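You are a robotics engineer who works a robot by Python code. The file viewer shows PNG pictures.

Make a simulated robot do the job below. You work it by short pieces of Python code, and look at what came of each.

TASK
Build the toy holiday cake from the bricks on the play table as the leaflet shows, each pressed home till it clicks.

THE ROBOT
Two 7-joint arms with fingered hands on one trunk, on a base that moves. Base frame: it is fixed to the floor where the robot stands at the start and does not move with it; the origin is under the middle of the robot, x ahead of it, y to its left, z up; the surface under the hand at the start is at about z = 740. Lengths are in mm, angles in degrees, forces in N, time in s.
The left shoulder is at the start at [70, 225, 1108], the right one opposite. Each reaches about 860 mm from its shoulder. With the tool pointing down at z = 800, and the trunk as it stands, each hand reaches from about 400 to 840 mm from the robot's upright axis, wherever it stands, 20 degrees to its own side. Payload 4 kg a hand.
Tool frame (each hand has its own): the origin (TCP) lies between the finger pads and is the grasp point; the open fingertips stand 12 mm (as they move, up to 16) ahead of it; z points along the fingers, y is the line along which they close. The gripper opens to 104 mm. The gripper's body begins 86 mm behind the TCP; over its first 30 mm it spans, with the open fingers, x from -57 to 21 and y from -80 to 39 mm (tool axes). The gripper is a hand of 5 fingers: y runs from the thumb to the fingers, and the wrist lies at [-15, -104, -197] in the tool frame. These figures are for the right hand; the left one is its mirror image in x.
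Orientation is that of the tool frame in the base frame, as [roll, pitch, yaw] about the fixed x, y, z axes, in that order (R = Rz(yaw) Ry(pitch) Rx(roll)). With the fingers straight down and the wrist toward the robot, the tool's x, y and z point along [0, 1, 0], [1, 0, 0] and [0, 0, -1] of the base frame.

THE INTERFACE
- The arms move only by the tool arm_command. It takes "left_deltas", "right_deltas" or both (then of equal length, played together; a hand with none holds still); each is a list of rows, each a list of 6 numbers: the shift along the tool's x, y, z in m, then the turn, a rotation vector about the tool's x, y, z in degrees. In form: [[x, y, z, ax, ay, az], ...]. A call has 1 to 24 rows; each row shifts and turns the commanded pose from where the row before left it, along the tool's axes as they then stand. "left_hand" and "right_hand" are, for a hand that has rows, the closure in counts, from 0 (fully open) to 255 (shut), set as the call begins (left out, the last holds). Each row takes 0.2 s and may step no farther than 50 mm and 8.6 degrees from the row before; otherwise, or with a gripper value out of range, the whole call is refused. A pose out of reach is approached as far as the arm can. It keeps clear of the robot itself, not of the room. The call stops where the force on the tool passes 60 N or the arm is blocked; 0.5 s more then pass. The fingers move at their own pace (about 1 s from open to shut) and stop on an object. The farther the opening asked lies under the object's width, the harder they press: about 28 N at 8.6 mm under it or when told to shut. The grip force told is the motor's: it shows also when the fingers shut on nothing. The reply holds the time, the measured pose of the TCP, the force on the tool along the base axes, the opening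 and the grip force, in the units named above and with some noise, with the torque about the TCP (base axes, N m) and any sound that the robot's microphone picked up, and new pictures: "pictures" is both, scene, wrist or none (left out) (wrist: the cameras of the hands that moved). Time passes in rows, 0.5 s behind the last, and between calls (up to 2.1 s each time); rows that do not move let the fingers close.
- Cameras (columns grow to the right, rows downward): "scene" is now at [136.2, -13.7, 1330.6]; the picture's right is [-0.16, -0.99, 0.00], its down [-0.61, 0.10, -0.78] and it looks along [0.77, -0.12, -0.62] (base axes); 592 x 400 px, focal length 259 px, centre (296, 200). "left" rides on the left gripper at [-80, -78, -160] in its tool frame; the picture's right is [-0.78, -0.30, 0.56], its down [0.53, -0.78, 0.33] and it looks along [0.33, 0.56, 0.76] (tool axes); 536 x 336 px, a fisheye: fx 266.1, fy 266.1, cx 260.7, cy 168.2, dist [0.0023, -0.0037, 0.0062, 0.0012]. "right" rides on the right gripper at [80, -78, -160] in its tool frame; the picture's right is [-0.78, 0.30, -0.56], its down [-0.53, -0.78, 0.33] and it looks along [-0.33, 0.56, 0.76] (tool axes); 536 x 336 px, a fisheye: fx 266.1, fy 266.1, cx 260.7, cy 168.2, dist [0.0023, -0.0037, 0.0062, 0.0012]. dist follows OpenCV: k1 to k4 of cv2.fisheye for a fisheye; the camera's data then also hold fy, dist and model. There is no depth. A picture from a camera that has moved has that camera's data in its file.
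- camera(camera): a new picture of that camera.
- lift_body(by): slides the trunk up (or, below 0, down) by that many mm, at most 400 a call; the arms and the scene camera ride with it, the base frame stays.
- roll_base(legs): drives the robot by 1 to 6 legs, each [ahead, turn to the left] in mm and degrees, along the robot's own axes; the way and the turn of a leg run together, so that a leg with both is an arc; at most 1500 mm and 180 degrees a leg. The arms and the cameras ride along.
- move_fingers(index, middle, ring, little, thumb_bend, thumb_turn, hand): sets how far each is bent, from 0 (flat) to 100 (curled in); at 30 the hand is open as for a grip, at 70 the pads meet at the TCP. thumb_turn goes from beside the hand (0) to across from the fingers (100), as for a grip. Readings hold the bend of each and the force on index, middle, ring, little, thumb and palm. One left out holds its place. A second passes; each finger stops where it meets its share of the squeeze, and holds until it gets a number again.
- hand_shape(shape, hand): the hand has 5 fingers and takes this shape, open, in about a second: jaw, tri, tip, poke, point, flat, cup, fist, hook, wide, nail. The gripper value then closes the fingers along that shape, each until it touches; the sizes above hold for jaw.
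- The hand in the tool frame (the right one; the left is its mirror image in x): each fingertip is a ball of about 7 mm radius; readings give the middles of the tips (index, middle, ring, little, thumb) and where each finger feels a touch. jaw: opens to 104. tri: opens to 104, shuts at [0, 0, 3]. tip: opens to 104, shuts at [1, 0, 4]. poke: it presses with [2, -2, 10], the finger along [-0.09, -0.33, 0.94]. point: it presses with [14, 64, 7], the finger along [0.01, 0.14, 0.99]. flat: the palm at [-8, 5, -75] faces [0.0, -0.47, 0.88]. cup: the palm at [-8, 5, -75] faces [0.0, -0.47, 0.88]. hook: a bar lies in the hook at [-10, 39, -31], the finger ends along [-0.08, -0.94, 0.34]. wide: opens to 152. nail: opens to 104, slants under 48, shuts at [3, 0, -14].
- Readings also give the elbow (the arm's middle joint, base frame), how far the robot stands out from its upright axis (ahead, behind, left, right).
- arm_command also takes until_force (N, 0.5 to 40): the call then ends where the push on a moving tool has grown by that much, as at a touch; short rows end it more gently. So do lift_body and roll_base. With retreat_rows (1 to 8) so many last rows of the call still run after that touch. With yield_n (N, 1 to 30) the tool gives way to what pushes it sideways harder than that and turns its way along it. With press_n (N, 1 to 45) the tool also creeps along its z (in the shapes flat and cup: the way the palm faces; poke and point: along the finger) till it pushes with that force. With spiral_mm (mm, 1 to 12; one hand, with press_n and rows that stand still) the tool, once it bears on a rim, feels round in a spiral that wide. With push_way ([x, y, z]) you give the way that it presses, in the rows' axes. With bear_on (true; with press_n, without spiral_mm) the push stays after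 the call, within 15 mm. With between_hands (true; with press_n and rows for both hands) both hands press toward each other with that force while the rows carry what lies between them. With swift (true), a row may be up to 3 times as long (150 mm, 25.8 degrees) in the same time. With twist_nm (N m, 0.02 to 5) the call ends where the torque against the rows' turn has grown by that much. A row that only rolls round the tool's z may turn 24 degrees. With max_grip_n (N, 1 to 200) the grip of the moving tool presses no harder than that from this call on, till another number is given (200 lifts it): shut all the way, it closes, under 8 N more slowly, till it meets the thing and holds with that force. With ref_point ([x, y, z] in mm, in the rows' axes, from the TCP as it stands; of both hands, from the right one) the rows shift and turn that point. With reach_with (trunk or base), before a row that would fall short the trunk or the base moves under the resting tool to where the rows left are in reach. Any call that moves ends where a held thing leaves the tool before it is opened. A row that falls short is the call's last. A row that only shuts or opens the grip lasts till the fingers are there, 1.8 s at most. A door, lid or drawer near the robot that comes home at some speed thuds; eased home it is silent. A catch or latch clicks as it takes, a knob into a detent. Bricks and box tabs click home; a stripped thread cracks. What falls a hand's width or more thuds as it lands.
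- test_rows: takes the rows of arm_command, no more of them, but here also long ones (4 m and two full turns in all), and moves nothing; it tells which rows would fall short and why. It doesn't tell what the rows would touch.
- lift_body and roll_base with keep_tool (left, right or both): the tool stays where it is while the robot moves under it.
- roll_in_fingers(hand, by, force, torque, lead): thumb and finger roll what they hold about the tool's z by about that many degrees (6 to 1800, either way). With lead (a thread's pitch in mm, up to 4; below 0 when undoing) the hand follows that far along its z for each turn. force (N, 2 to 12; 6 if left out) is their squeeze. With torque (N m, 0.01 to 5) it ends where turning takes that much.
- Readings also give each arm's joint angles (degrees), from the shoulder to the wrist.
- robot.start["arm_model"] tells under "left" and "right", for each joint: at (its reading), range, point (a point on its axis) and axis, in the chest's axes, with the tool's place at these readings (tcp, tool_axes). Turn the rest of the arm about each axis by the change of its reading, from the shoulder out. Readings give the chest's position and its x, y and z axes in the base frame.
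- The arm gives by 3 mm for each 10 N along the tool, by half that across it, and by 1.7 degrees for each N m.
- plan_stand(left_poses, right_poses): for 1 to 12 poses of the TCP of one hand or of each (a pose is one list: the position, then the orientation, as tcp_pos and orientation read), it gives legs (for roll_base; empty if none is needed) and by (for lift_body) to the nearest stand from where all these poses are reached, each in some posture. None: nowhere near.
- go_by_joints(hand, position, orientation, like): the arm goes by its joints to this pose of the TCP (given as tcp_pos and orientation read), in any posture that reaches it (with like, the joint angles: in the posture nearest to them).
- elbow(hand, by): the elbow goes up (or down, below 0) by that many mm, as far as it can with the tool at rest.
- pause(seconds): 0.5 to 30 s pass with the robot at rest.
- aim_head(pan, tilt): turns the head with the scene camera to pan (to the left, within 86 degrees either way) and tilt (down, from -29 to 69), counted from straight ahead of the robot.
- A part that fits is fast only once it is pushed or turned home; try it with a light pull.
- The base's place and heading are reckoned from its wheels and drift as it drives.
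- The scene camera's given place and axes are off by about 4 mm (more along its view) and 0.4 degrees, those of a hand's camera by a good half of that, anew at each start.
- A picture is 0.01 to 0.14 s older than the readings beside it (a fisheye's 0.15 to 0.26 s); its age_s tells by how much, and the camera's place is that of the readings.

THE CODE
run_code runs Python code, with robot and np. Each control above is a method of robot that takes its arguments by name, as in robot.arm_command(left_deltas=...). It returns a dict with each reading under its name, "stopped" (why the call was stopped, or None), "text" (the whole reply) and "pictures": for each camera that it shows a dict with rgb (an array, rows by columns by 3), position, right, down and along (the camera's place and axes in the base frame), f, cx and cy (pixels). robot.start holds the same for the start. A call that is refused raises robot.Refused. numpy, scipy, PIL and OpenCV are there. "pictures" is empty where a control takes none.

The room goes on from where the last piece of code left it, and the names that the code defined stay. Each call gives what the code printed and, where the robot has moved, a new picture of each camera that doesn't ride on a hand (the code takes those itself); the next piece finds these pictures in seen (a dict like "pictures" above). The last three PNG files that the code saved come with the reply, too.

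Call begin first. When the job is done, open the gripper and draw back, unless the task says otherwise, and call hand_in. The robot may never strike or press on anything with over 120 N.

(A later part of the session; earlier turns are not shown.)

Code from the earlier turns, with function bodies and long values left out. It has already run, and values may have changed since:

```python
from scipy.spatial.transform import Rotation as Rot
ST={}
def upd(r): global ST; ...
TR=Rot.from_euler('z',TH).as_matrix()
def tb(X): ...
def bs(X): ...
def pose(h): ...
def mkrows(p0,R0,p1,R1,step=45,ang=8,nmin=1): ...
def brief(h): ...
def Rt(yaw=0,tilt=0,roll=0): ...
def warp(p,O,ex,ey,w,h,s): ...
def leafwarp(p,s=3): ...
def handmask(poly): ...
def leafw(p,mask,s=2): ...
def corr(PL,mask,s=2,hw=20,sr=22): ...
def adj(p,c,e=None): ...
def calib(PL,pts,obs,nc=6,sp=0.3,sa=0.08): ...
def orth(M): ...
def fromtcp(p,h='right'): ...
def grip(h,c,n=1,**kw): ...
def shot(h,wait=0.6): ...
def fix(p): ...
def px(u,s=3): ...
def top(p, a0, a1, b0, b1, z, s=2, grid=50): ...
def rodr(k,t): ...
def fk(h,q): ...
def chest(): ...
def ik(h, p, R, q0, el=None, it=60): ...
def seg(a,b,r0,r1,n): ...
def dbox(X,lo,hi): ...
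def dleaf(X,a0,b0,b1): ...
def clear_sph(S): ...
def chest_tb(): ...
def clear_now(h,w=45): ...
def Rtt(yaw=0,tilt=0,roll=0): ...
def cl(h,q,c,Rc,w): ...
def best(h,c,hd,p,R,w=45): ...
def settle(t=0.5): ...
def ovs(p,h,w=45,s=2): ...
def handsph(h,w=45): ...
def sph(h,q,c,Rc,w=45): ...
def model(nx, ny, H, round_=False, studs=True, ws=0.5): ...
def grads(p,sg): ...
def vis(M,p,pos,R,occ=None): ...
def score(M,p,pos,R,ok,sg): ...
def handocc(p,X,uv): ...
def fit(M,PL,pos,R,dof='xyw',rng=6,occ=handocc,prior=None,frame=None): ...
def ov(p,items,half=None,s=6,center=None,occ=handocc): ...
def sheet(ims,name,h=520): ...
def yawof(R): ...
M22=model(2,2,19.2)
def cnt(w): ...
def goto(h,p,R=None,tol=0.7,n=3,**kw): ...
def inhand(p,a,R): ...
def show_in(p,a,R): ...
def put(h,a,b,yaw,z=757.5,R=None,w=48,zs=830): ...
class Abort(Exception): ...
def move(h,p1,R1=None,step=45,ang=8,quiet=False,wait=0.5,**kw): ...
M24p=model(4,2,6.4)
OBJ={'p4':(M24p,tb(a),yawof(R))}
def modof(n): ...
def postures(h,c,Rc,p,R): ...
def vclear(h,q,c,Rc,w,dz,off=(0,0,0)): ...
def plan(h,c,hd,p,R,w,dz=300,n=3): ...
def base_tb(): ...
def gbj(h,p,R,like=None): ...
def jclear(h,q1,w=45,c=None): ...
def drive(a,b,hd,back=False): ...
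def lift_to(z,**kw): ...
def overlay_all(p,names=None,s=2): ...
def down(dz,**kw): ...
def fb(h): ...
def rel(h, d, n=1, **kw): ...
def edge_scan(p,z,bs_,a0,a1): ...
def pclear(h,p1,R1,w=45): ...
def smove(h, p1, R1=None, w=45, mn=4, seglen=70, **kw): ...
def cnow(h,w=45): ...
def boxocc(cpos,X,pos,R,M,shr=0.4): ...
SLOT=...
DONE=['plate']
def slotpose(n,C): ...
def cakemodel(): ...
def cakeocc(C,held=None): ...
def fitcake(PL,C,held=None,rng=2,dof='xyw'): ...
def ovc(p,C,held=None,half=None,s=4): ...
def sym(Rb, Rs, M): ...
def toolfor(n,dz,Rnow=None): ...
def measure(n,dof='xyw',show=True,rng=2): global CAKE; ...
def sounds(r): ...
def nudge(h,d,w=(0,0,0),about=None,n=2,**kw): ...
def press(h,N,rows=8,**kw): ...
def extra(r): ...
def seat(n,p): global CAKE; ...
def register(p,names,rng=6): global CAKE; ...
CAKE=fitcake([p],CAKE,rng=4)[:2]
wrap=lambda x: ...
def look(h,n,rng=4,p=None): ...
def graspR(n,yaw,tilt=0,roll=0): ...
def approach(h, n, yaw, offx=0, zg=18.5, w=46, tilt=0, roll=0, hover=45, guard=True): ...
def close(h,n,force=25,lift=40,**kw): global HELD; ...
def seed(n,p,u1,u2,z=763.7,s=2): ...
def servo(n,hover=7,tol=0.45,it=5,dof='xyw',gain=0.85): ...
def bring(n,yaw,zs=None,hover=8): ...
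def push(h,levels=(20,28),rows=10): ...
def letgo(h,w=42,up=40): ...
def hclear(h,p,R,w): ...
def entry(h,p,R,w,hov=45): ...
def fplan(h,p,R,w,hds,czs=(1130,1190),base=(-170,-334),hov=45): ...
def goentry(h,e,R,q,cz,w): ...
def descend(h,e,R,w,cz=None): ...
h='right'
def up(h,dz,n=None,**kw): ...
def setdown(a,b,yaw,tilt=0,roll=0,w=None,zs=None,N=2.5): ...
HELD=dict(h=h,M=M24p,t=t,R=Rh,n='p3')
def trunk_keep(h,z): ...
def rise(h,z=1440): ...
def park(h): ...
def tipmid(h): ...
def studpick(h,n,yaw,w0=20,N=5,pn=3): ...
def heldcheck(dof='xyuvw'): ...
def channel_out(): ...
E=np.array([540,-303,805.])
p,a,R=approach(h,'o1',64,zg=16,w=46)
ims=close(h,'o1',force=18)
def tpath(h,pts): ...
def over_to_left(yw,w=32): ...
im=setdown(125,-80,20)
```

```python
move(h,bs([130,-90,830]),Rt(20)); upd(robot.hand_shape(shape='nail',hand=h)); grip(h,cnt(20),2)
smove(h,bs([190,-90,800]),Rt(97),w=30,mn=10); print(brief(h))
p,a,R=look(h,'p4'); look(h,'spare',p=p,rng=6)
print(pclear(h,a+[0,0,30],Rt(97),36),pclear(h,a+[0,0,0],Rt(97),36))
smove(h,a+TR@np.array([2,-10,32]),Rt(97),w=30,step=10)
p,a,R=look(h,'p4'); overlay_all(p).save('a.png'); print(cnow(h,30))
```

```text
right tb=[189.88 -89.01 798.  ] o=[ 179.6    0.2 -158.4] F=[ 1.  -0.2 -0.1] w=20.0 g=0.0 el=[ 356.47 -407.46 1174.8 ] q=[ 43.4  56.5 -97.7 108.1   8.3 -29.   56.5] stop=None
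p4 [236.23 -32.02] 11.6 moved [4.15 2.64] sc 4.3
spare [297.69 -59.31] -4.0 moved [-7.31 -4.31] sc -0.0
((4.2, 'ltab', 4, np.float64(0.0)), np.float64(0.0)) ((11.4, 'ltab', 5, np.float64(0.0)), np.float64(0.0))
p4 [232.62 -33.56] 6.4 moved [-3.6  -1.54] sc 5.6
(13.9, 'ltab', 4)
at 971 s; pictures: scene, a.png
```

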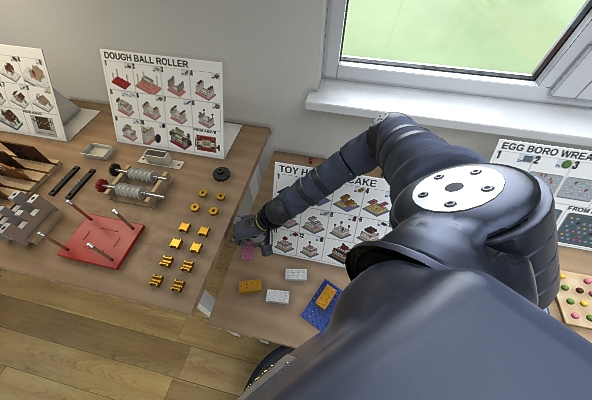

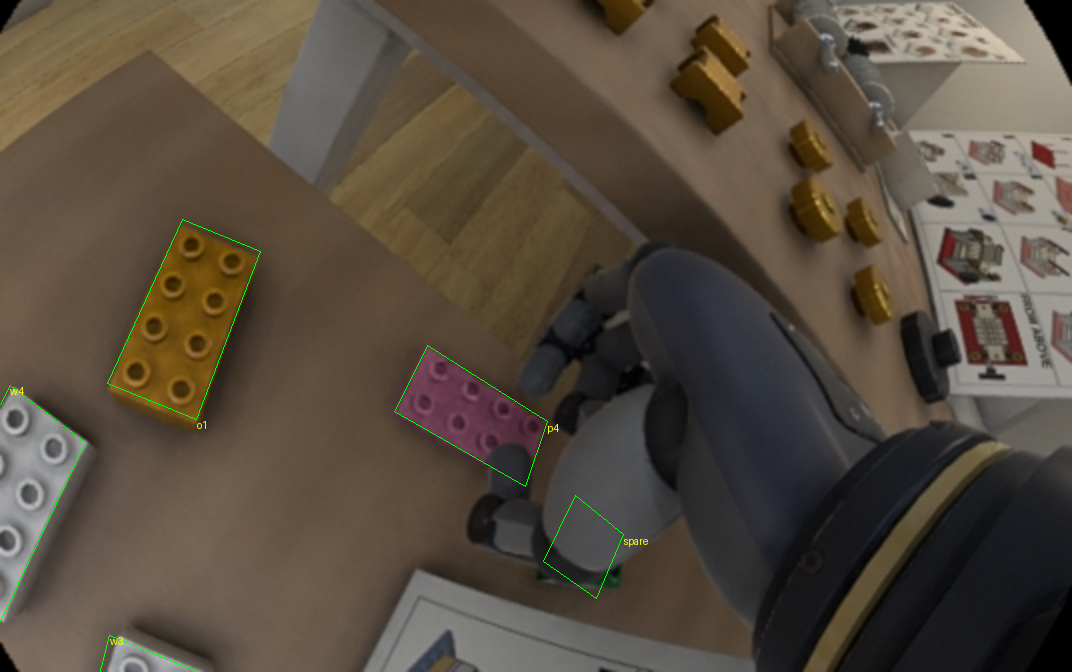

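```python
OBJ['spare']=(M22,np.array([305,-55,740.]),25)
ims=[studpick(h,'p4',97,w0=20)]
nudge(h,[0,0,12],n=3); ims.append(heldcheck())
smove(h,bs([195,-80,785]),Rt(90),w=30,step=10)
ims.append(setdown(42,-85,20,w=21,zs=800)); sheet(ims,'a.png',400); print(brief(h))
```

```text
p4 [232.76 -33.53] 6.6 moved [0.14 0.03] sc 5.2
p4 [233.51 -33.39] 6.2 moved [0.75 0.13] sc 5.4
p4 [233.19 -33.85] 6.0 moved [-0.32 -0.46] sc 5.2
STOP stopped in row 8 (right hand): the force on the tool changed by as much as was asked; the commanded pose now l
right tb=[235.84 -33.02 739.2 ] o=[ 179.6   -0.1 -159. ] F=[1.  0.6 2.4] w=20.2 g=0.0 
    [[2.8, 16.8, -13.8], [-9.0, -4.3, -46.7], [-25.7, -7.5, -55.3], [-35.9, -7.9, -61.8], [1.1, -17.5, -15.1]] [3.1, 0.1, 0.0, 0.0, 0.0, 0.0] [[6.2, 12.9, -6.7], None, None, None, None]
p4 [232.77 -34.  ] 6.0 moved [-0.42 -0.15] sc 4.8
in hand [ 2.6  -1.69 -1.28] tilt x,y [0.05 0.52] yaw 0.54
right tb=[235.67 -32.87 739.9 ] o=[ 179.6   -0.1 -159. ] F=[0.4 0.3 2.9] w=16.6 g=5.2 
    [[3.7, 15.0, -14.3], [-8.9, -2.7, -56.9], [-24.3, -6.4, -63.2], [-36.8, -7.9, -69.7], [1.1, -15.9, -14.9]] [8.4, 0.0, 0.0, 0.1, 5.4, 0.0] [[5.1, 11.1, -8.6], None, None, None, [3.1, -12.3, -8.5]]
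p4 [232.69 -33.71] 6.2 moved [-0.08  0.29] sc 5.0
in hand [ 3.07 -1.03 -0.65] tilt x,y [0.   0.34] yaw 0.38
in hand [ 2.59 -1.42 -0.66] tilt x,y [3.96 1.2 ] yaw 3.62
  w 16.0 [4.3, 0.0, 0.0, 0.0, 4.2, 0.0] sc 4.8
STOP stopped in row 9 (right hand): the force on the tool changed by as much as was asked; the commanded pose now l
down at [ 44.42 -86.78 739.8 ] expected z 739.3 [0.8, -0.5, 0.8]
p4 [ 42.48 -84.53] -71.5 moved [0.48 0.47] sc 6.4
right tb=[ 44.86 -87.1  789.7 ] o=[-179.9    0.   124.6] F=[ 0.2 -0.6 -0.6] w=20.9 g=0.0 el=[ 158.57 -367.11 1004.3 ] q=[  11.1   16.9  -74.3  103.4  -19.5 -103.6  108.6] stop=None
at 1001 s; pictures: scene, a.png
```

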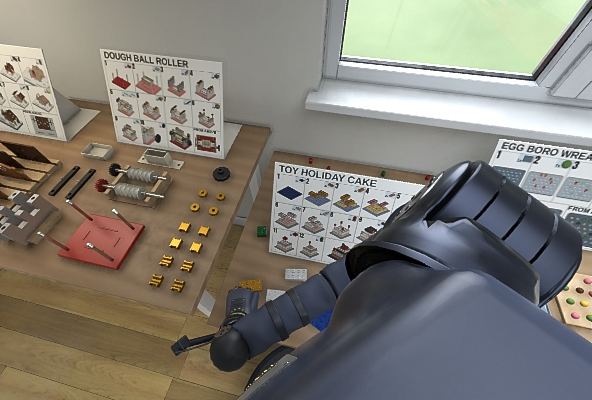

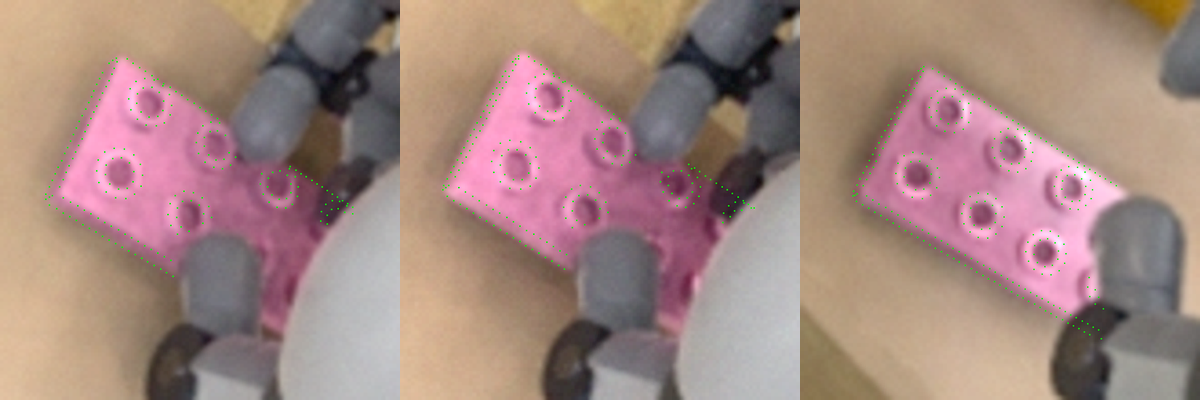

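```python
def to_gap(h,b,w=46,cz=1165,q=(70,85,-104,78,135,-38,-70),yaw=88):
    move(h,pose(h)[0]+[0,0,40]); rise(h); park(h)
    E=np.array([540,b,805.]); goentry(h,E,Rtt(yaw),list(q),cz,w); descend(h,E,Rtt(yaw),w)
to_gap(h,-245,30)
ims=[studpick(h,'p1',90,w0=20)]
nudge(h,[0,0,14],n=3); ims.append(heldcheck()); sheet(ims,'a.png',400)
```

```text
park path (117.3, 'ltab', 0)
entry [ 540. -245. 1078.] [  72.   89. -102.   79.  136.  -38.  -68.] 0.0 (99.5, 'sill', 6)
right tb=[ 538.57 -246.57 1077.4 ] o=[-180.    -0.1 -167.2] F=[-0.7  0.4 -0.1] w=21.0 g=0.1 el=[ 351.89 -536.41 1423.  ] q=[ 47.3  88.4 -76.9  78.5 134.8 -38.3 -67.8] stop=None
descent (28.1, 'leaf', 33) (206.9, 'lpins', 1)
p1 [ 527.99 -231.56] -0.9 moved [0.18 0.08] sc 6.4
p1 [ 527.79 -231.43] -0.7 moved [-0.2   0.13] sc 5.7
p1 [ 526.83 -232.77] -0.7 moved [-0.96 -1.34] sc 5.4
STOP stopped in row 8 (right hand): the force on the tool changed by as much as was asked; the commanded pose now l
right tb=[ 530.29 -231.42  740.2 ] o=[ 179.9    0.2 -166.2] F=[ 0.2 -1.   2.5] w=19.4 g=0.0 
    [[3.2, 17.5, -14.2], [-9.4, -3.5, -48.8], [-25.0, -7.4, -55.4], [-35.7, -8.0, -61.7], [3.0, -17.0, -15.6]] [2.8, 0.0, 0.0, 0.0, 0.1, 0.0] [[5.7, 13.2, -6.5], None, None, None, None]
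p1 [ 527.15 -231.38] -0.2 moved [0.32 1.39] sc 5.5
in hand [ 2.82  0.04 -0.41] tilt x,y [-0.2   0.13] yaw -0.42
right tb=[ 530.46 -231.16  740.1 ] o=[ 179.9    0.2 -166.2] F=[1.  0.4 3. ] w=16.4 g=4.8 
    [[2.8, 15.4, -14.7], [-9.4, -2.9, -57.5], [-25.2, -6.3, -62.3], [-36.3, -6.3, -69.3], [3.0, -17.0, -15.6]] [9.8, 0.0, 0.0, 0.1, 6.0, 0.0] [[4.9, 10.5, -7.8], None, None, None, [3.1, -12.0, -8.4]]
p1 [ 526.58 -231.98] -1.6 moved [-0.57 -0.61] sc 5.3
in hand [ 3.67 -0.99 -0.52] tilt x,y [-0.2   0.13] yaw 0.93
in hand [ 2.85 -1.04 -0.53] tilt x,y [4.   1.79] yaw 3.18
  w 16.3 [7.9, 0.1, 0.0, 0.0, 6.0, 0.1] sc 5.4
at 1031 s; pictures: scene, a.png
```

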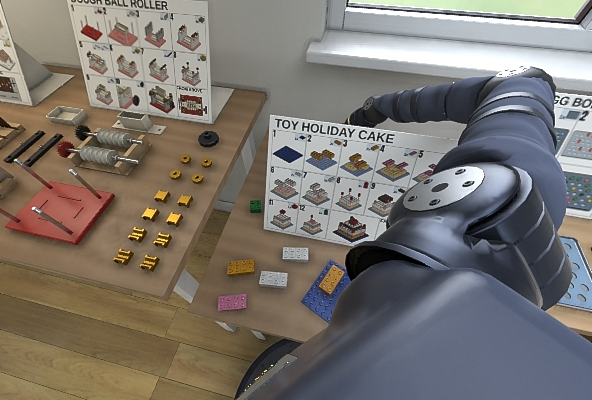

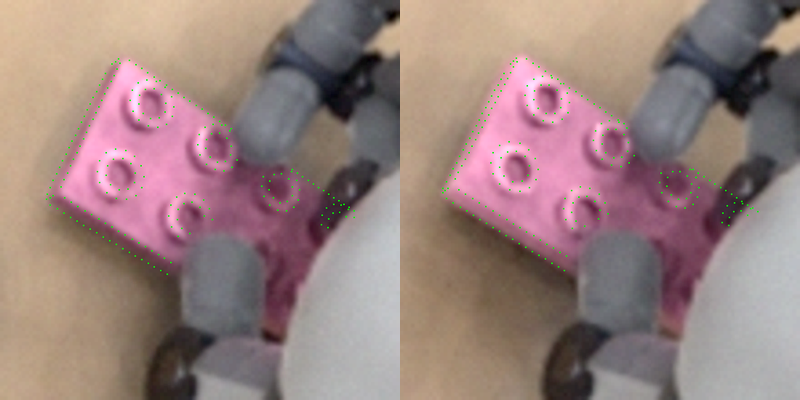

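```python
def gap_to_left(a,b,yw,w=32,wo=None,b0=None):
    b0=tb(pose(h)[0])[1] if b0 is None else b0
    if pose(h)[0][2]<790: nudge(h,[0,0,800-pose(h)[0][2]],n=8); settle()
    smove(h,bs([542,b0,808]),Rt(86),w=w,step=15); rise(h); heldcheck()
    over_to_left(yw,w); move(h,bs([a,b,950]),Rt(yw),step=20); down(135)
    return setdown(a,b,yw,w=wo,zs=805)
im=gap_to_left(45,-172,20,w=30,wo=21); im.save('a.png'); print(brief(h))
```

```text
in hand [ 4.15 -2.18 -0.52] tilt x,y [1.13 0.54] yaw 3.92
  w 15.1 [6.7, 0.0, 0.0, 0.0, 6.5, 0.0] sc 5.3
STOP stopped in row 8 (right hand): the force on the tool changed by as much as was asked; the commanded pose now l
down at [  46.92 -175.11  740.2 ] expected z 739.5 [0.1, 0.1, 0.7]
p1 [  43.59 -172.45] -71.8 moved [-1.41 -0.45] sc 6.1
right tb=[  45.81 -175.44  790.8 ] o=[179.9  -0.4 124.6] F=[-0.3  0.3 -0.5] w=20.5 g=0.1 el=[ 210.6  -395.62 1012.4 ] q=[  13.7   28.   -89.6  116.8  -17.  -110.4  122.4] stop=None
at 1064 s; pictures: scene, a.png
```

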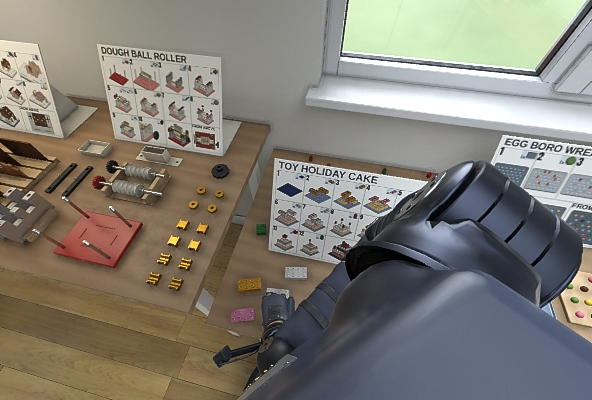

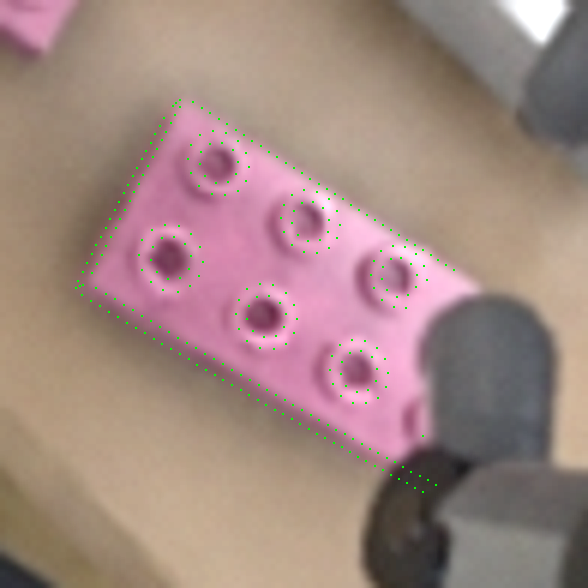

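```python
def to_build():
    upd(robot.roll_base(legs=[[0,-base_tb()[1]]])); upd(robot.roll_base(legs=[[float(-300-base_tb()[0][0]),0]])); settle(); print(base_tb())
    upd(robot.aim_head(pan=0,tilt=55)); lift_to(1280)
move(h,pose(h)[0]+[0,0,40]); rise(h); park(h); to_build()
upd(robot.hand_shape(shape='tri',hand='right')); grip('right',cnt(46),2,max_grip_n=25)
move('right',bs([130,-540,900]),Rt(20)); p=shot('right'); register(p,['w3','w4','red','p1','o1','p2','w44','b2'],rng=9)
CAKE=fitcake([p],CAKE,rng=4)[:2]; print(tb(CAKE[0]),yawof(CAKE[1]))
overlay_all(p).save('a.png')
```

```text
park path (168.8, 'leaf', 7)
(array([-300.24, -328.91]), np.float64(1.8242922717691368))
  w3 [0.44 6.34] 6.7;  w4 [-0.79  4.95] 8.6;  red [3.01 6.48] 7.5;  p1 [-0.16  1.21] 7.3;  o1 [-2.28  1.48] 7.8;  p2 [4.62 8.55] 6.3;  w44 [3.61 5.95] 7.9;
 reg dyaw 0.79 res [0.37 0.49 0.09 3.16 4.01 2.92 1.41]
[ 110.58 -324.23  740.  ] -23.43907095297689
at 1086 s; pictures: scene, a.png
```

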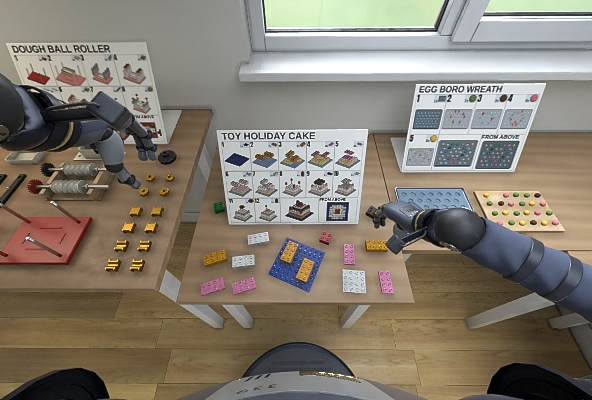

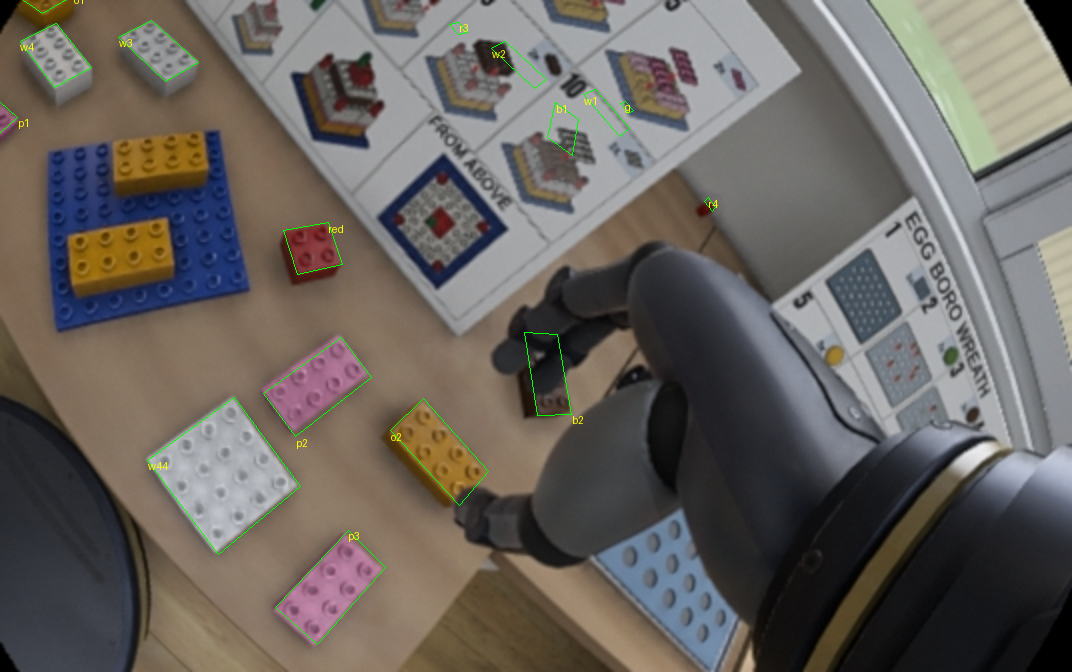

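```python
def bring(n,yaw,bias=(0,0),hover=8,high=30,zs=None):
    h=HELD['h']; pt,Rr=toolfor(n,0,Rt(yaw)); bv=CAKE[1]@np.array([bias[0],bias[1],0.])
    zs=max(pose(h)[0][2],pt[2]+high+30) if zs is None else zs
    p0=pose(h)[0]
    if p0[2]<zs-3: move(h,np.r_[p0[:2],zs],step=20)
    dy=wrap(yawof(Rr)-yawof(pose(h)[1])); y0=yawof(pose(h)[1])-90
    if abs(yaw-y0)>120: smove(h,np.r_[(p0[:2]+pt[:2])/2,zs],Rt((yaw+y0)/2),step=25,seglen=150,w=32)
    smove(h,np.r_[pt[:2],zs],Rr,step=25,seglen=150,w=32)
    move(h,pt+bv+[0,0,high],Rr,step=15)
    for i in range(3):
        m=measure(n,rng=3 if i==0 else 1.5); d=m['d']+bv+[0,0,high]
        if not any(bias) or (np.linalg.norm(d[:2])<0.7 and abs(m['w'][2])<0.8): break
        nudge(h,d*[1,1,0],[0,0,m['w'][2]],m['held'][1])
    if any(bias):
        r=nudge(h,[0,0,m['d'][2]+hover],n=10,until_force=3)
        if r['stopped']: fb(h); m=measure(n); m['im'].save('a.png'); raise Abort('touched early')
    else: nudge(h,m['d']+[0,0,hover],[0,0,m['w'][2]],m['held'][1],n=5)
    return servo(n,hover-1,tol=0.55,it=4)
h='right'
p,a,R=approach(h,'o2',0,offx=-12,zg=17.5)
ims=close(h,'o2'); 
m=bring('oD',157,bias=(-1.6,1.6)); m['im'].save('a.png'); fb(h)
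```

```text
o2 [ 164.4  -564.13] 89.0 moved [-1.02  0.26] sc 6.8
o2 [ 163.72 -565.23] 89.3 moved [-0.68 -1.1 ] sc 5.3
in hand [-12.51   0.46  16.84] tilt x,y [-0.04  0.03] yaw -0.05
right tb=[ 163.32 -553.    757.  ] o=[180.    0.1 104.5] F=[-0.6 -0.4  0.6] w=25.0 g=24.8 
    [[9.9, 20.7, 4.0], [-8.8, 20.7, 3.5], [-25.0, -6.8, -63.9], [-36.2, -5.9, -69.1], [0.3, -21.6, 2.0]] [11.3, 10.6, 0.1, 0.0, 22.0, 0.1] [[7.4, 14.9, 4.5], [-9.1, 16.2, 2.5], None, None, [-0.3, -16.0, 1.3]]
o2 [ 162.9  -566.12] 90.9 moved [-0.82 -0.89] sc 5.7
in hand [-13.47  -0.36  16.78] tilt x,y [-0.04  0.03] yaw -1.66
in hand [-14.3   -0.59  16.78] tilt x,y [1.4 1. ] yaw -1.15
w 25.0 g 24.6 sc 6.245915702514934
oD: to go (tb) [  0.74  -2.59 -30.38] turn [ 0.47  0.4  -0.65] sc 6.9 7.9 cake [ 112.65 -325.92] -23.5 F [ 0.1  0.5 -0.5]
oD: to go (tb) [ 1.28 -1.52 -7.33] turn [ 0.48  0.36 -0.19] sc 5.9 7.4 cake [ 112.62 -325.69] -23.5 F [ 0.1 -0.5 -0.4]
oD: to go (tb) [ 0.03 -0.55 -7.23] turn [ 0.42  0.31 -0.21] sc 6.0 7.5 cake [ 113.15 -325.76] -23.5 F [ 0.6 -0.3 -0.1]
oD: to go (tb) [ 0.06 -0.59 -7.23] turn [ 0.42  0.31 -0.46] sc 6.0 7.5 cake [ 113.19 -325.83] -23.5 F [-0.3 -0.3  0.6]
oD: to go (tb) [-0.13  0.49 -8.59] turn [ 0.43  0.34 -0.28] sc 6.0 7.6 cake [ 112.48 -325.42] -23.5 F [ 0.6  0.3 -0.2]
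right tb=[  83.23 -310.23  771.  ] o=[-179.5   -0.2  -99.6] F=[ 0.6  0.3 -0.2] w=24.1 g=24.9 
    [[8.0, 19.1, 4.0], [-8.8, 20.7, 3.5], [-25.3, -4.0, -66.4], [-37.0, -6.0, -70.4], [0.2, -21.4, 2.7]] [12.9, 10.2, 0.0, 0.2, 23.0, 0.0] [[7.9, 15.1, 3.5], [-8.9, 15.5, 3.0], None, None, [0.4, -17.0, 2.7]]
at 1120 s; pictures: scene, a.png
```

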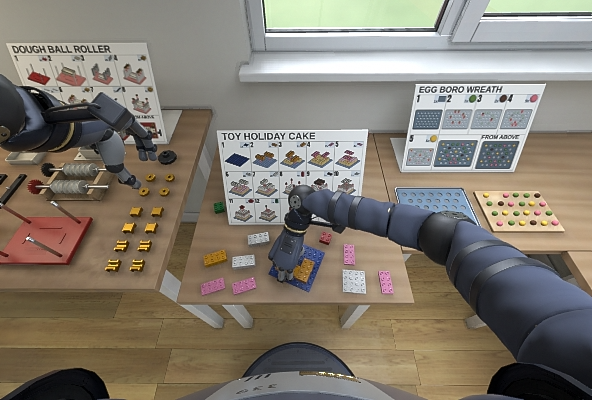

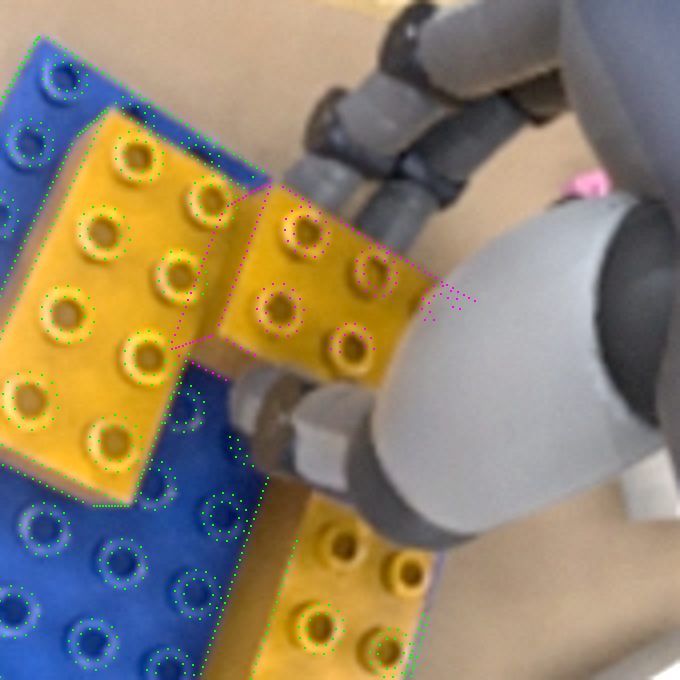

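```python
def measure(n,dof='xyw',show=True,rng=2):
    global CAKE
    h=HELD['h']; p=shot(h); M=HELD['M']; b0=(p['pt']+p['Rt']@HELD['t'],p['Rt']@HELD['R'])
    oc=cakeocc(CAKE)(p,M['P']@b0[1].T+b0[0]+[0,0,0.3],None)
    b=fit(M,[p],*b0,dof if M['nx']>1 else 'xy',rng=1.5,occ=lambda p,X,uv:oc)
    held=(M,b[0],b[1]); c=fitcake([p],CAKE,held,rng); CAKE=c[:2]
    ps,Rs=slotpose(n,CAKE); Rs=sym(b[1],Rs,M)
    d=ps-b[0]; w=Rot.from_matrix(Rs@b[1].T).as_rotvec(degrees=True)
    print(f'{n}: go {CAKE[1].T@d} turn {w[2]:.1f} sc {b[2]:.1f} {c[2]:.1f} cake {tb(c[0])[:2]} {yawof(c[1]):.1f}')
    return dict(p=p,d=d,w=w,held=held,im=ovc(p,CAKE,held,half=85,s=4) if show else None)
def seat(n,p):
    global CAKE
    ps,Rs=slotpose(n,CAKE); M=SLOT[n][0]
    c=fitcake([p],CAKE,(M,ps+[0,0,2],Rs)); CAKE=c[:2]; ps,Rs=slotpose(n,CAKE)
    oc=cakeocc(CAKE)(p,M['P']@Rs.T+ps+[0,0,1],None)
    a,R,sc=max((fit(M,[p],ps+[0,0,z0],Rs,'zuv',rng=0,occ=lambda p,X,uv:oc) for z0 in (0.5,3.5)),key=lambda r:r[2])
    print(n,'height',round((a-ps)[2]+0,1),'lean (cake axes)',np.degrees(CAKE[1].T@R[:,2])[:2],round(sc,1))
    return (M,a,R)
r=nudge(h,[0,0,-10],n=10,until_force=3); m=measure('oD')
ok=push(h,(15,24,32)); fb(h)
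p=shot(h); hd=seat('oD',p); ovc(p,CAKE,hd,half=70,s=4).save('a.png')
```

```text
STOP stopped in row 8 (right hand): the force on the tool changed by as much as was asked; the commanded pose now l
oD: go [ 0.23  0.25 -2.75] turn -0.4 sc 6.8 7.7 cake [ 113.63 -325.42] -23.7
15 [] z 763.8 [0.1, -2.8, 16.5] [14.0, 11.1, 0.0, 0.0, 26.2, 0.0]
24 [] z 762.8 [2.2, -2.7, 24.6] [20.4, 11.7, 0.0, 0.1, 27.8, 0.1]
32 [] z 762.6 [1.0, -5.1, 31.6] [24.8, 11.7, 0.0, 0.0, 29.0, 0.0]
right tb=[  82.29 -309.87  762.6 ] o=[-180.     0.1 -100.1] F=[ 1.  -5.1 31.6] w=25.4 g=25.3 
    [[7.6, 18.3, 3.3], [-8.6, 18.8, 1.3], [-25.3, -4.0, -66.4], [-37.0, -6.0, -70.4], [-0.4, -22.1, 2.6]] [24.8, 11.7, 0.0, 0.0, 29.0, 0.0] [[9.3, 15.7, 7.1], [-8.9, 15.6, 1.8], None, None, [0.0, -17.3, 3.1]]
oD height 1.2 lean (cake axes) [-0.76 -3.15] 6.1
at 1130 s; pictures: scene, a.png
```

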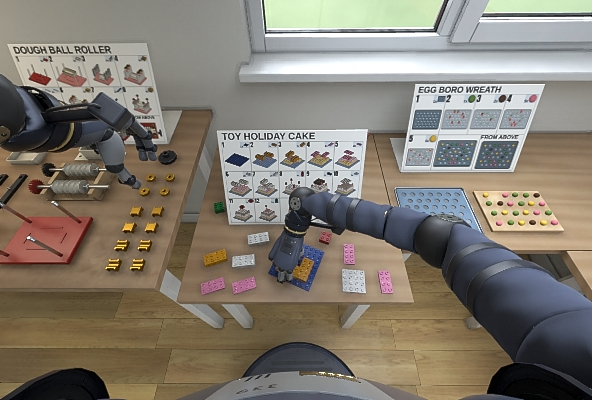

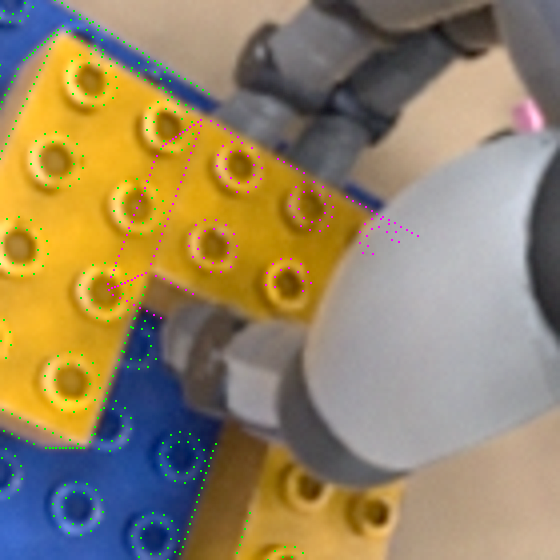

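```python
def toppress(h,n,off=(0,0),levels=(15,26,36),yaw=None,extra_h=3):
    if ST[h+'_shape']!='tri': upd(robot.hand_shape(shape='tri',hand=h))
    ps,Rs=slotpose(n,CAKE); M=SLOT[n][0]; y0=yawof(pose(h)[1])-90 if yaw is None else yaw
    yw=y0+((yawof(CAKE[1])-y0+45)%90-45); tgt=ps+CAKE[1]@np.array([off[0],off[1],0.])+[0,0,M['H']+4.5+extra_h+12+5]
    grip(h,250,3,max_grip_n=10); move(h,tgt+[0,0,10],Rt(yw),step=15)
    p=shot(h); c=fitcake([p],CAKE,(M,ps,Rs)); nudge(h,tgt+(c[0]-CAKE[0])-p['pt'],n=3)
    nudge(h,[0,0,-14],n=8,until_force=3); ok=push(h,levels)
    nudge(h,[0,0,45],n=7); grip(h,cnt(44),2)
    p=shot(h); hd=seat(n,p); return ok,ovc(p,CAKE,hd,half=70,s=4)
letgo(h,w=38)
ok,im=toppress(h,'oD',(0,4)); im.save('a.png'); print(ok)
```

```text
STOP stopped in row 6 (right hand): the force on the tool changed by as much as was asked; the commanded pose now l
15 [] z 781.1 [0.1, -1.4, 15.8] [5.7, 6.8, 0.0, 0.1, 3.1, 0.0]
26 ['heard: click'] z 781.2 [1.0, -3.4, 25.3] [19.7, 3.3, 0.0, 0.0, 3.3, 0.0]
oD height 0.1 lean (cake axes) [1.01 0.18] 8.1
True
at 1152 s; pictures: scene, a.png
```

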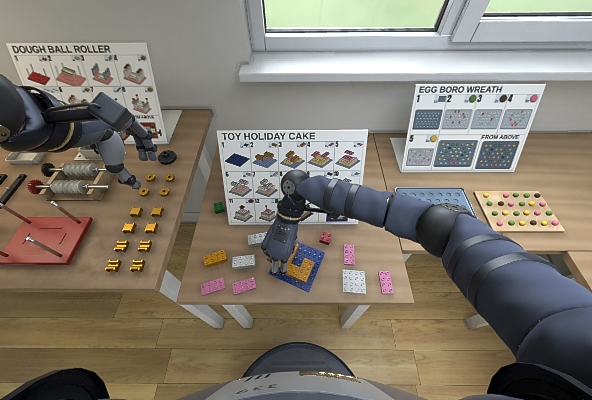

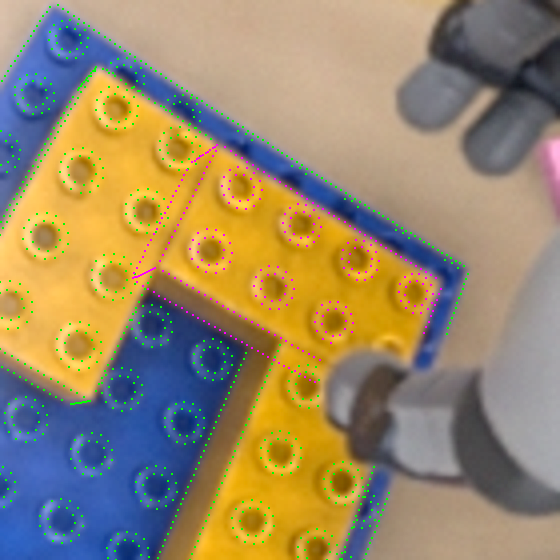

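```python
DONE.append('oD'); del OBJ['o2']
def aside(h):
    p0=tb(pose(h)[0]); y0=yawof(pose(h)[1])-90; y0=wrap(y0-60)+60 if h=='right' else wrap(y0+60)-60
    move(h,bs([p0[0],p0[1],max(p0[2],900)]))
    tgt=np.array([90,-590,980.]) if h=='right' else np.array([60,-50,1050.]); yt=30 if h=='right' else -30
    if abs(y0-yt)>60: move(h,bs((np.r_[p0[:2],900]+tgt)/2),Rt((y0+yt)/2))
    move(h,bs(tgt),Rt(yt))
aside('right'); h='left'; print(brief(h))
move(h,bs([110,-90,950]),Rt(10)); print(brief(h),cnow(h))
p,a,R=approach(h,'o1',19,offx=-12,zg=18)
ims=close(h,'o1'); print(brief(h))
m=bring('oC',-23,bias=(1.6,-1.6)); m['im'].save('a.png'); fb(h)
```

```text
left tb=[ 114.05  -65.2  1159.  ] o=[179.8   0.1 106.3] F=[ 0.   1.1 -0.1] w=45.6 g=0.1 el=[-113.05  194.99 1216.6 ] q=[ 55.8  66.5 -32.6 139.2  66.4 -98.9  57.8] stop=None
left tb=[106.92 -90.93 949.4 ] o=[-179.8    0.3  115.2] F=[-0.3 -0.7  0.1] w=45.6 g=0.0 el=[-148.56  174.63 1127.  ] q=[ 26.8  60.5 -51.6 136.9  22.  -84.6  73.7] stop=None (121.6, 'ltab', 6)
o1 [124.38 -79.42] -70.6 moved [ 2.38 -1.38] sc 6.8
o1 [123.83 -80.01] -70.7 moved [-0.55 -0.6 ] sc 7.2
o1 [123.45 -79.99] -70.7 moved [-0.38  0.02] sc 7.9
in hand [-12.37   0.01  17.56] tilt x,y [-0.   -0.11] yaw -0.03
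left tb=[119.03 -69.36 757.9 ] o=[-179.9    0.1  124.6] F=[0.3 0.4 0.1] w=22.4 g=25.3 
    [[-9.8, 19.2, 4.3], [8.5, 19.5, 4.2], [25.1, -6.4, -63.9], [36.2, -6.5, -68.8], [-0.8, -20.2, 2.5]] [12.4, 11.7, 0.1, 0.0, 24.2, 0.0] [[-9.2, 15.1, 4.5], [8.7, 15.2, 4.6], None, None, [0.2, -16.9, 3.0]]
o1 [123.34 -79.79] -69.2 moved [-0.11  0.2 ] sc 7.0
in hand [-12.17  -0.03  17.62] tilt x,y [-0.06 -0.11] yaw -1.47
in hand [-11.41  -0.13  17.61] tilt x,y [-1.73  0.06] yaw -1.39
w 22.2 g 24.4 sc 7.01466739517792
left tb=[118.5  -69.01 796.8 ] o=[-179.9    0.1  124.5] F=[0.9 0.7 0.4] w=22.2 g=24.4 el=[-166.86  146.35 1074.5 ] q=[ 16.6  52.2 -59.  114.4   2.8 -70.4  84.7] stop=None
oC: go [  0.32   3.63 -31.57] turn 1.4 sc 9.1 8.7 cake [ 113.   -324.02] -23.7
oC: go [ -1.59   2.26 -31.04] turn -0.0 sc 9.2 8.8 cake [ 113.87 -323.14] -23.7
oC: go [-1.34  3.11 -8.61] turn -0.9 sc 9.5 8.9 cake [ 113.39 -323.22] -23.7
oC: go [-0.35 -0.68 -5.79] turn -0.5 sc 9.2 8.7 cake [ 113.39 -322.95] -23.7
oC: go [-0.17  0.75 -6.73] turn -0.1 sc 9.4 8.9 cake [ 112.4  -323.05] -23.9
oC: go [-0.6  -0.15 -7.  ] turn 0.7 sc 9.2 8.6 cake [ 112.44 -323.15] -24.1
left tb=[ 140.19 -339.26  770.7 ] o=[-179.8    0.    80.3] F=[-0.3 -0.7  0.3] w=22.2 g=24.8 
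    [[-7.5, 19.3, 4.5], [9.1, 18.9, 4.8], [25.5, -3.9, -65.9], [36.6, -5.8, -70.8], [0.2, -21.4, 3.1]] [12.2, 12.5, 0.0, 0.0, 24.6, 0.1] [[-6.8, 14.1, 4.0], [8.5, 14.9, 3.8], None, None, [0.7, -16.2, 2.8]]
at 1192 s; pictures: scene, a.png
```

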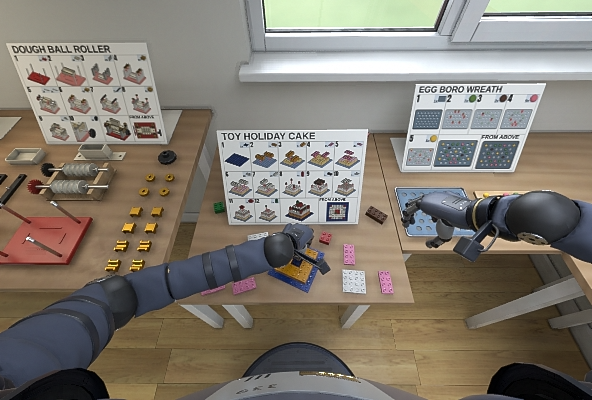

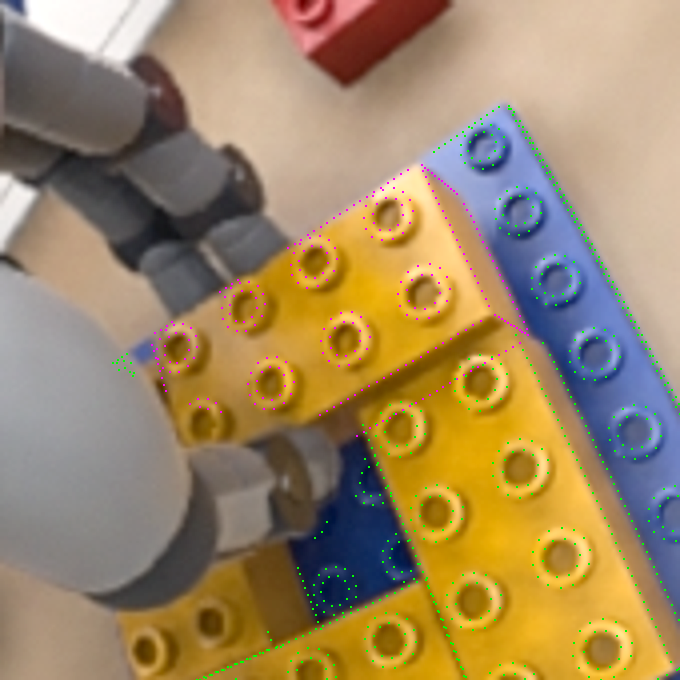

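```python
def finish(n,levels=(12,),w=38,off=(0,0),tl=(15,26,36)):
    h=HELD['h']
    r=nudge(h,[0,0,-10],n=10,until_force=3); m=measure(n)
    ok=push(h,levels); p=shot(h); hd=seat(n,p); ims=[ovc(p,CAKE,hd,half=70,s=4)]
    letgo(h,w=w)
    p=shot(h); hd=seat(n,p); ims.append(ovc(p,CAKE,hd,half=70,s=4))
    return ok,hd,ims
ok,hd,ims=finish('oC')
if not ok and hd[1][2]-slotpose('oC',CAKE)[0][2]<4.2:
    ok,im=toppress(h,'oC'); ims.append(im)
print(ok); sheet(ims,'a.png',450)
```

```text
STOP stopped in row 6 (left hand): the force on the tool changed by as much as was asked; the commanded pose now li
oC: go [-0.75  0.42 -4.33] turn 0.1 sc 9.6 8.8 cake [ 111.21 -322.08] -24.5
12 [] z 765.3 [-1.3, 2.7, 12.1] [12.1, 12.2, 0.0, 0.0, 26.6, 0.1]
oC height 3.6 lean (cake axes) [0.29 0.97] 9.3
oC height 4.0 lean (cake axes) [0.58 0.98] 9.3
STOP stopped in row 5 (left hand): the force on the tool changed by as much as was asked; the commanded pose now li
15 [] z 783.2 [-1.0, 0.1, 12.5] [4.1, 3.2, 0.0, 0.0, 6.0, 0.0]
26 ['heard: click'] z 782.0 [-3.4, 2.2, 27.3] [8.9, 2.6, 0.0, 0.1, 18.5, 0.1]
oC height 0.7 lean (cake axes) [ 1.79 -0.13] 8.9
True
at 1218 s; pictures: scene, a.png
```

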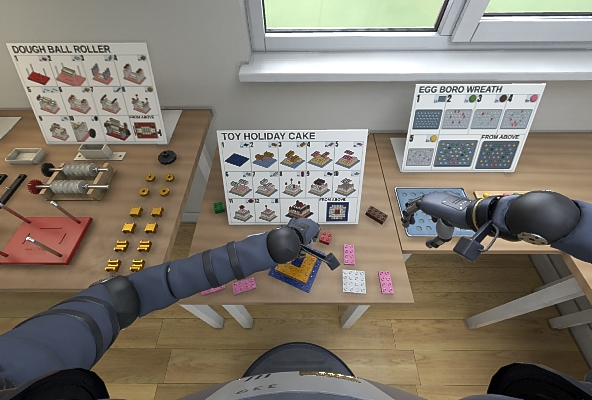

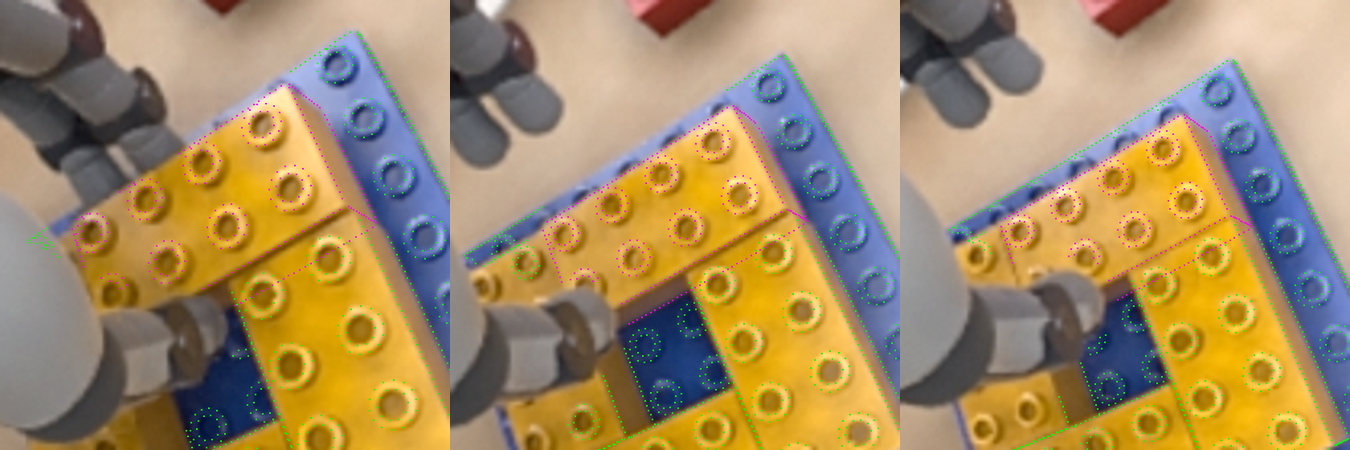

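```python
DONE.append('oC'); del OBJ['o1']
def nailpick(h,n,yaw):
    p0=pose(h)[0]
    if p0[2]<830: move(h,np.r_[p0[:2],835])
    if ST[h+'_shape']!='nail': upd(robot.hand_shape(shape='nail',hand=h))
    Rg=graspR(n,yaw); a=bs(OBJ[n][1])
    smove(h,a+[0,0,95],Rg,w=30,step=25,seglen=150,**{h+'_hand':cnt(20)}); smove(h,a+[0,0,45+OBJ[n][0]['H']],Rg,w=30,step=15)
    ims=[studpick(h,n,yaw)]; nudge(h,[0,0,14],n=3); settle()
    M=HELD['M']; p=shot(h); b=fit(M,[p],p['pt']+p['Rt']@HELD['t'],p['Rt']@HELD['R'],'xyuvw',rng=1.5); show_in(p,*b[:2]); print(ST[h+'_grip_width'],ST[h+'_finger forces'])
    if ST[h+'_grip_width']<11: raise Abort('not held')
    HELD['t'],HELD['R']=inhand(p,*b[:2]); ims.append(ov(p,[(M,*b[:2])],half=55,s=5)); return ims
ims=nailpick(h,'p1',18)
m=bring('pD',-24,hover=9); ims.append(m['im']); sheet(ims,'a.png',500); fb(h)
```

```text
p1 [  45.13 -173.02] -71.9 moved [ 1.53 -0.57] sc 7.5
p1 [  45.05 -174.12] -72.0 moved [-0.08 -1.1 ] sc 7.1
p1 [  44.87 -172.89] -71.5 moved [-0.18  1.23] sc 7.2
STOP stopped in row 8 (left hand): the force on the tool changed by as much as was asked; the commanded pose now li
left tb=[  45.42 -171.89  739.7 ] o=[179.9  -0.1 123.4] F=[-0.6 -0.1  2.5] w=19.9 g=0.1 
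    [[-2.4, 16.2, -14.3], [9.5, -3.6, -46.4], [25.9, -6.9, -55.0], [36.3, -7.5, -61.5], [-3.0, -18.1, -14.7]] [3.2, 0.1, 0.1, 0.0, 0.0, 0.1] [[-6.5, 13.4, -7.0], None, None, None, None]
p1 [  45.24 -173.89] -71.3 moved [ 0.37 -1.  ] sc 7.0
in hand [-1.82 -0.45 -0.41] tilt x,y [0.1  0.11] yaw -0.65
left tb=[  44.99 -171.98  739.3 ] o=[179.9  -0.2 123.4] F=[0.4 0.  5.3] w=17.0 g=5.1 
    [[-3.3, 15.4, -13.5], [8.0, -3.0, -57.1], [24.9, -6.6, -63.6], [36.9, -6.7, -69.3], [-1.5, -16.4, -14.5]] [9.8, 0.0, 0.0, 0.1, 8.7, 0.1] [[-3.7, 12.0, -7.6], None, None, None, [-4.8, -12.8, -7.5]]
p1 [  45.63 -173.34] -70.8 moved [0.39 0.55] sc 7.1
in hand [-1.49  0.35 -0.9 ] tilt x,y [0.17 0.09] yaw -1.11
in hand [-1.77  0.31 -0.9 ] tilt x,y [-0.69  1.24] yaw -1.14
16.9 [5.2, 0.0, 0.0, 0.1, 4.2, 0.1]
pD: go [ -1.45  -0.62 -29.18] turn 0.6 sc 8.0 7.6 cake [ 110.39 -323.54] -23.3
pD: go [ 0.57  0.17 -9.33] turn -0.1 sc 8.2 8.2 cake [ 110.89 -323.46] -23.3
pD: go [-0.38  0.24 -7.96] turn 0.0 sc 7.9 7.8 cake [ 110.67 -323.03] -23.5
left tb=[  75.87 -323.88  772.7 ] o=[178.8   0.8  81. ] F=[-0.4  1.3  0.5] w=16.9 g=3.0 
    [[-2.9, 16.3, -14.1], [9.0, -3.9, -54.3], [25.2, -5.8, -62.1], [35.6, -7.2, -66.6], [-2.8, -15.6, -14.8]] [4.2, 0.1, 0.0, 0.0, 3.5, 0.0] [[-4.4, 11.7, -7.3], None, None, None, [-3.9, -11.0, -8.6]]
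at 1251 s; pictures: scene, a.png
```

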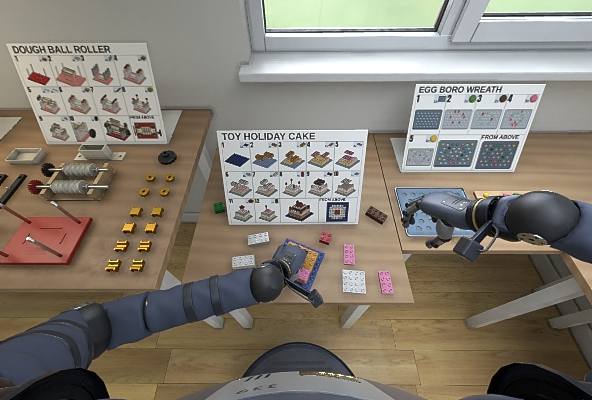

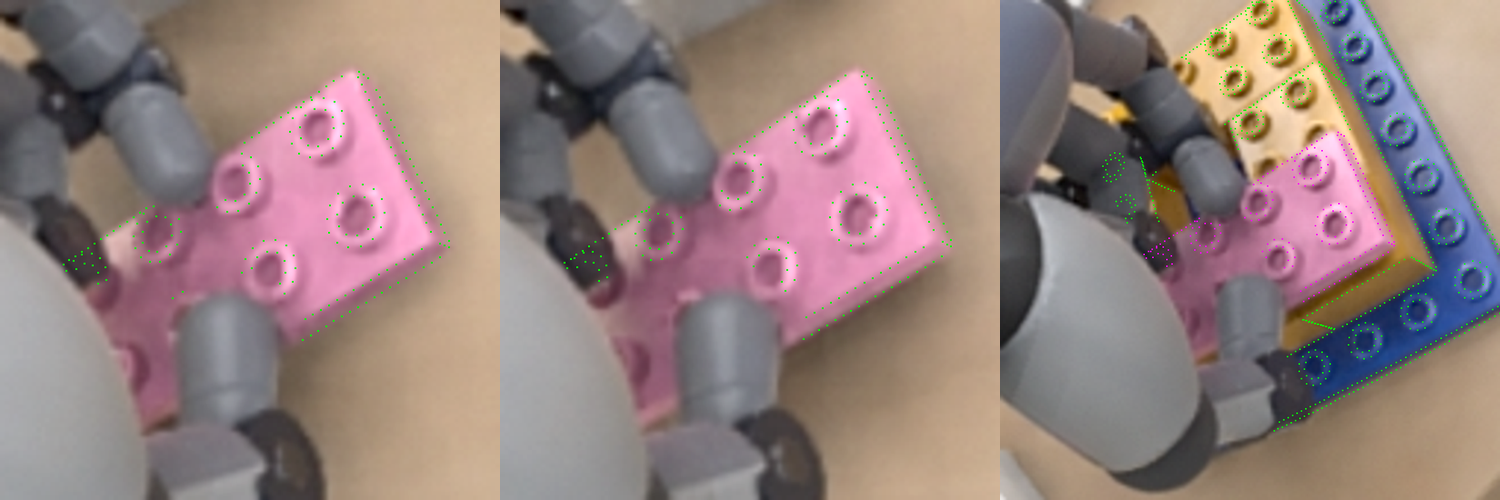

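```python
ok,hd,ims=finish('pD',levels=(6,),w=21); sheet(ims,'a.png',560)
p=shot(h); a,R,sc=fit(M24p,[p],hd[1],hd[2],'xyw',rng=1.5); print(CAKE[1].T@(a-slotpose('pD',CAKE)[0]),yawof(R)-yawof(CAKE[1]),sc)
```

```text
STOP stopped in row 8 (left hand): the force on the tool changed by as much as was asked; the commanded pose now li
pD: go [-0.24  0.32 -4.3 ] turn 0.9 sc 8.2 7.8 cake [ 111.26 -322.87] -23.2
6 [] z 766.9 [-1.0, 0.2, 7.2] [9.9, 0.0, 0.0, 0.1, 11.4, 0.0]
pD height 4.3 lean (cake axes) [ 0.   -1.53] 8.2
pD height 4.4 lean (cake axes) [-1.1  -1.29] 9.7
[0.08 0.13 4.38] 90.00980571771457 9.676996313580663
at 1264 s; pictures: scene, a.png
```

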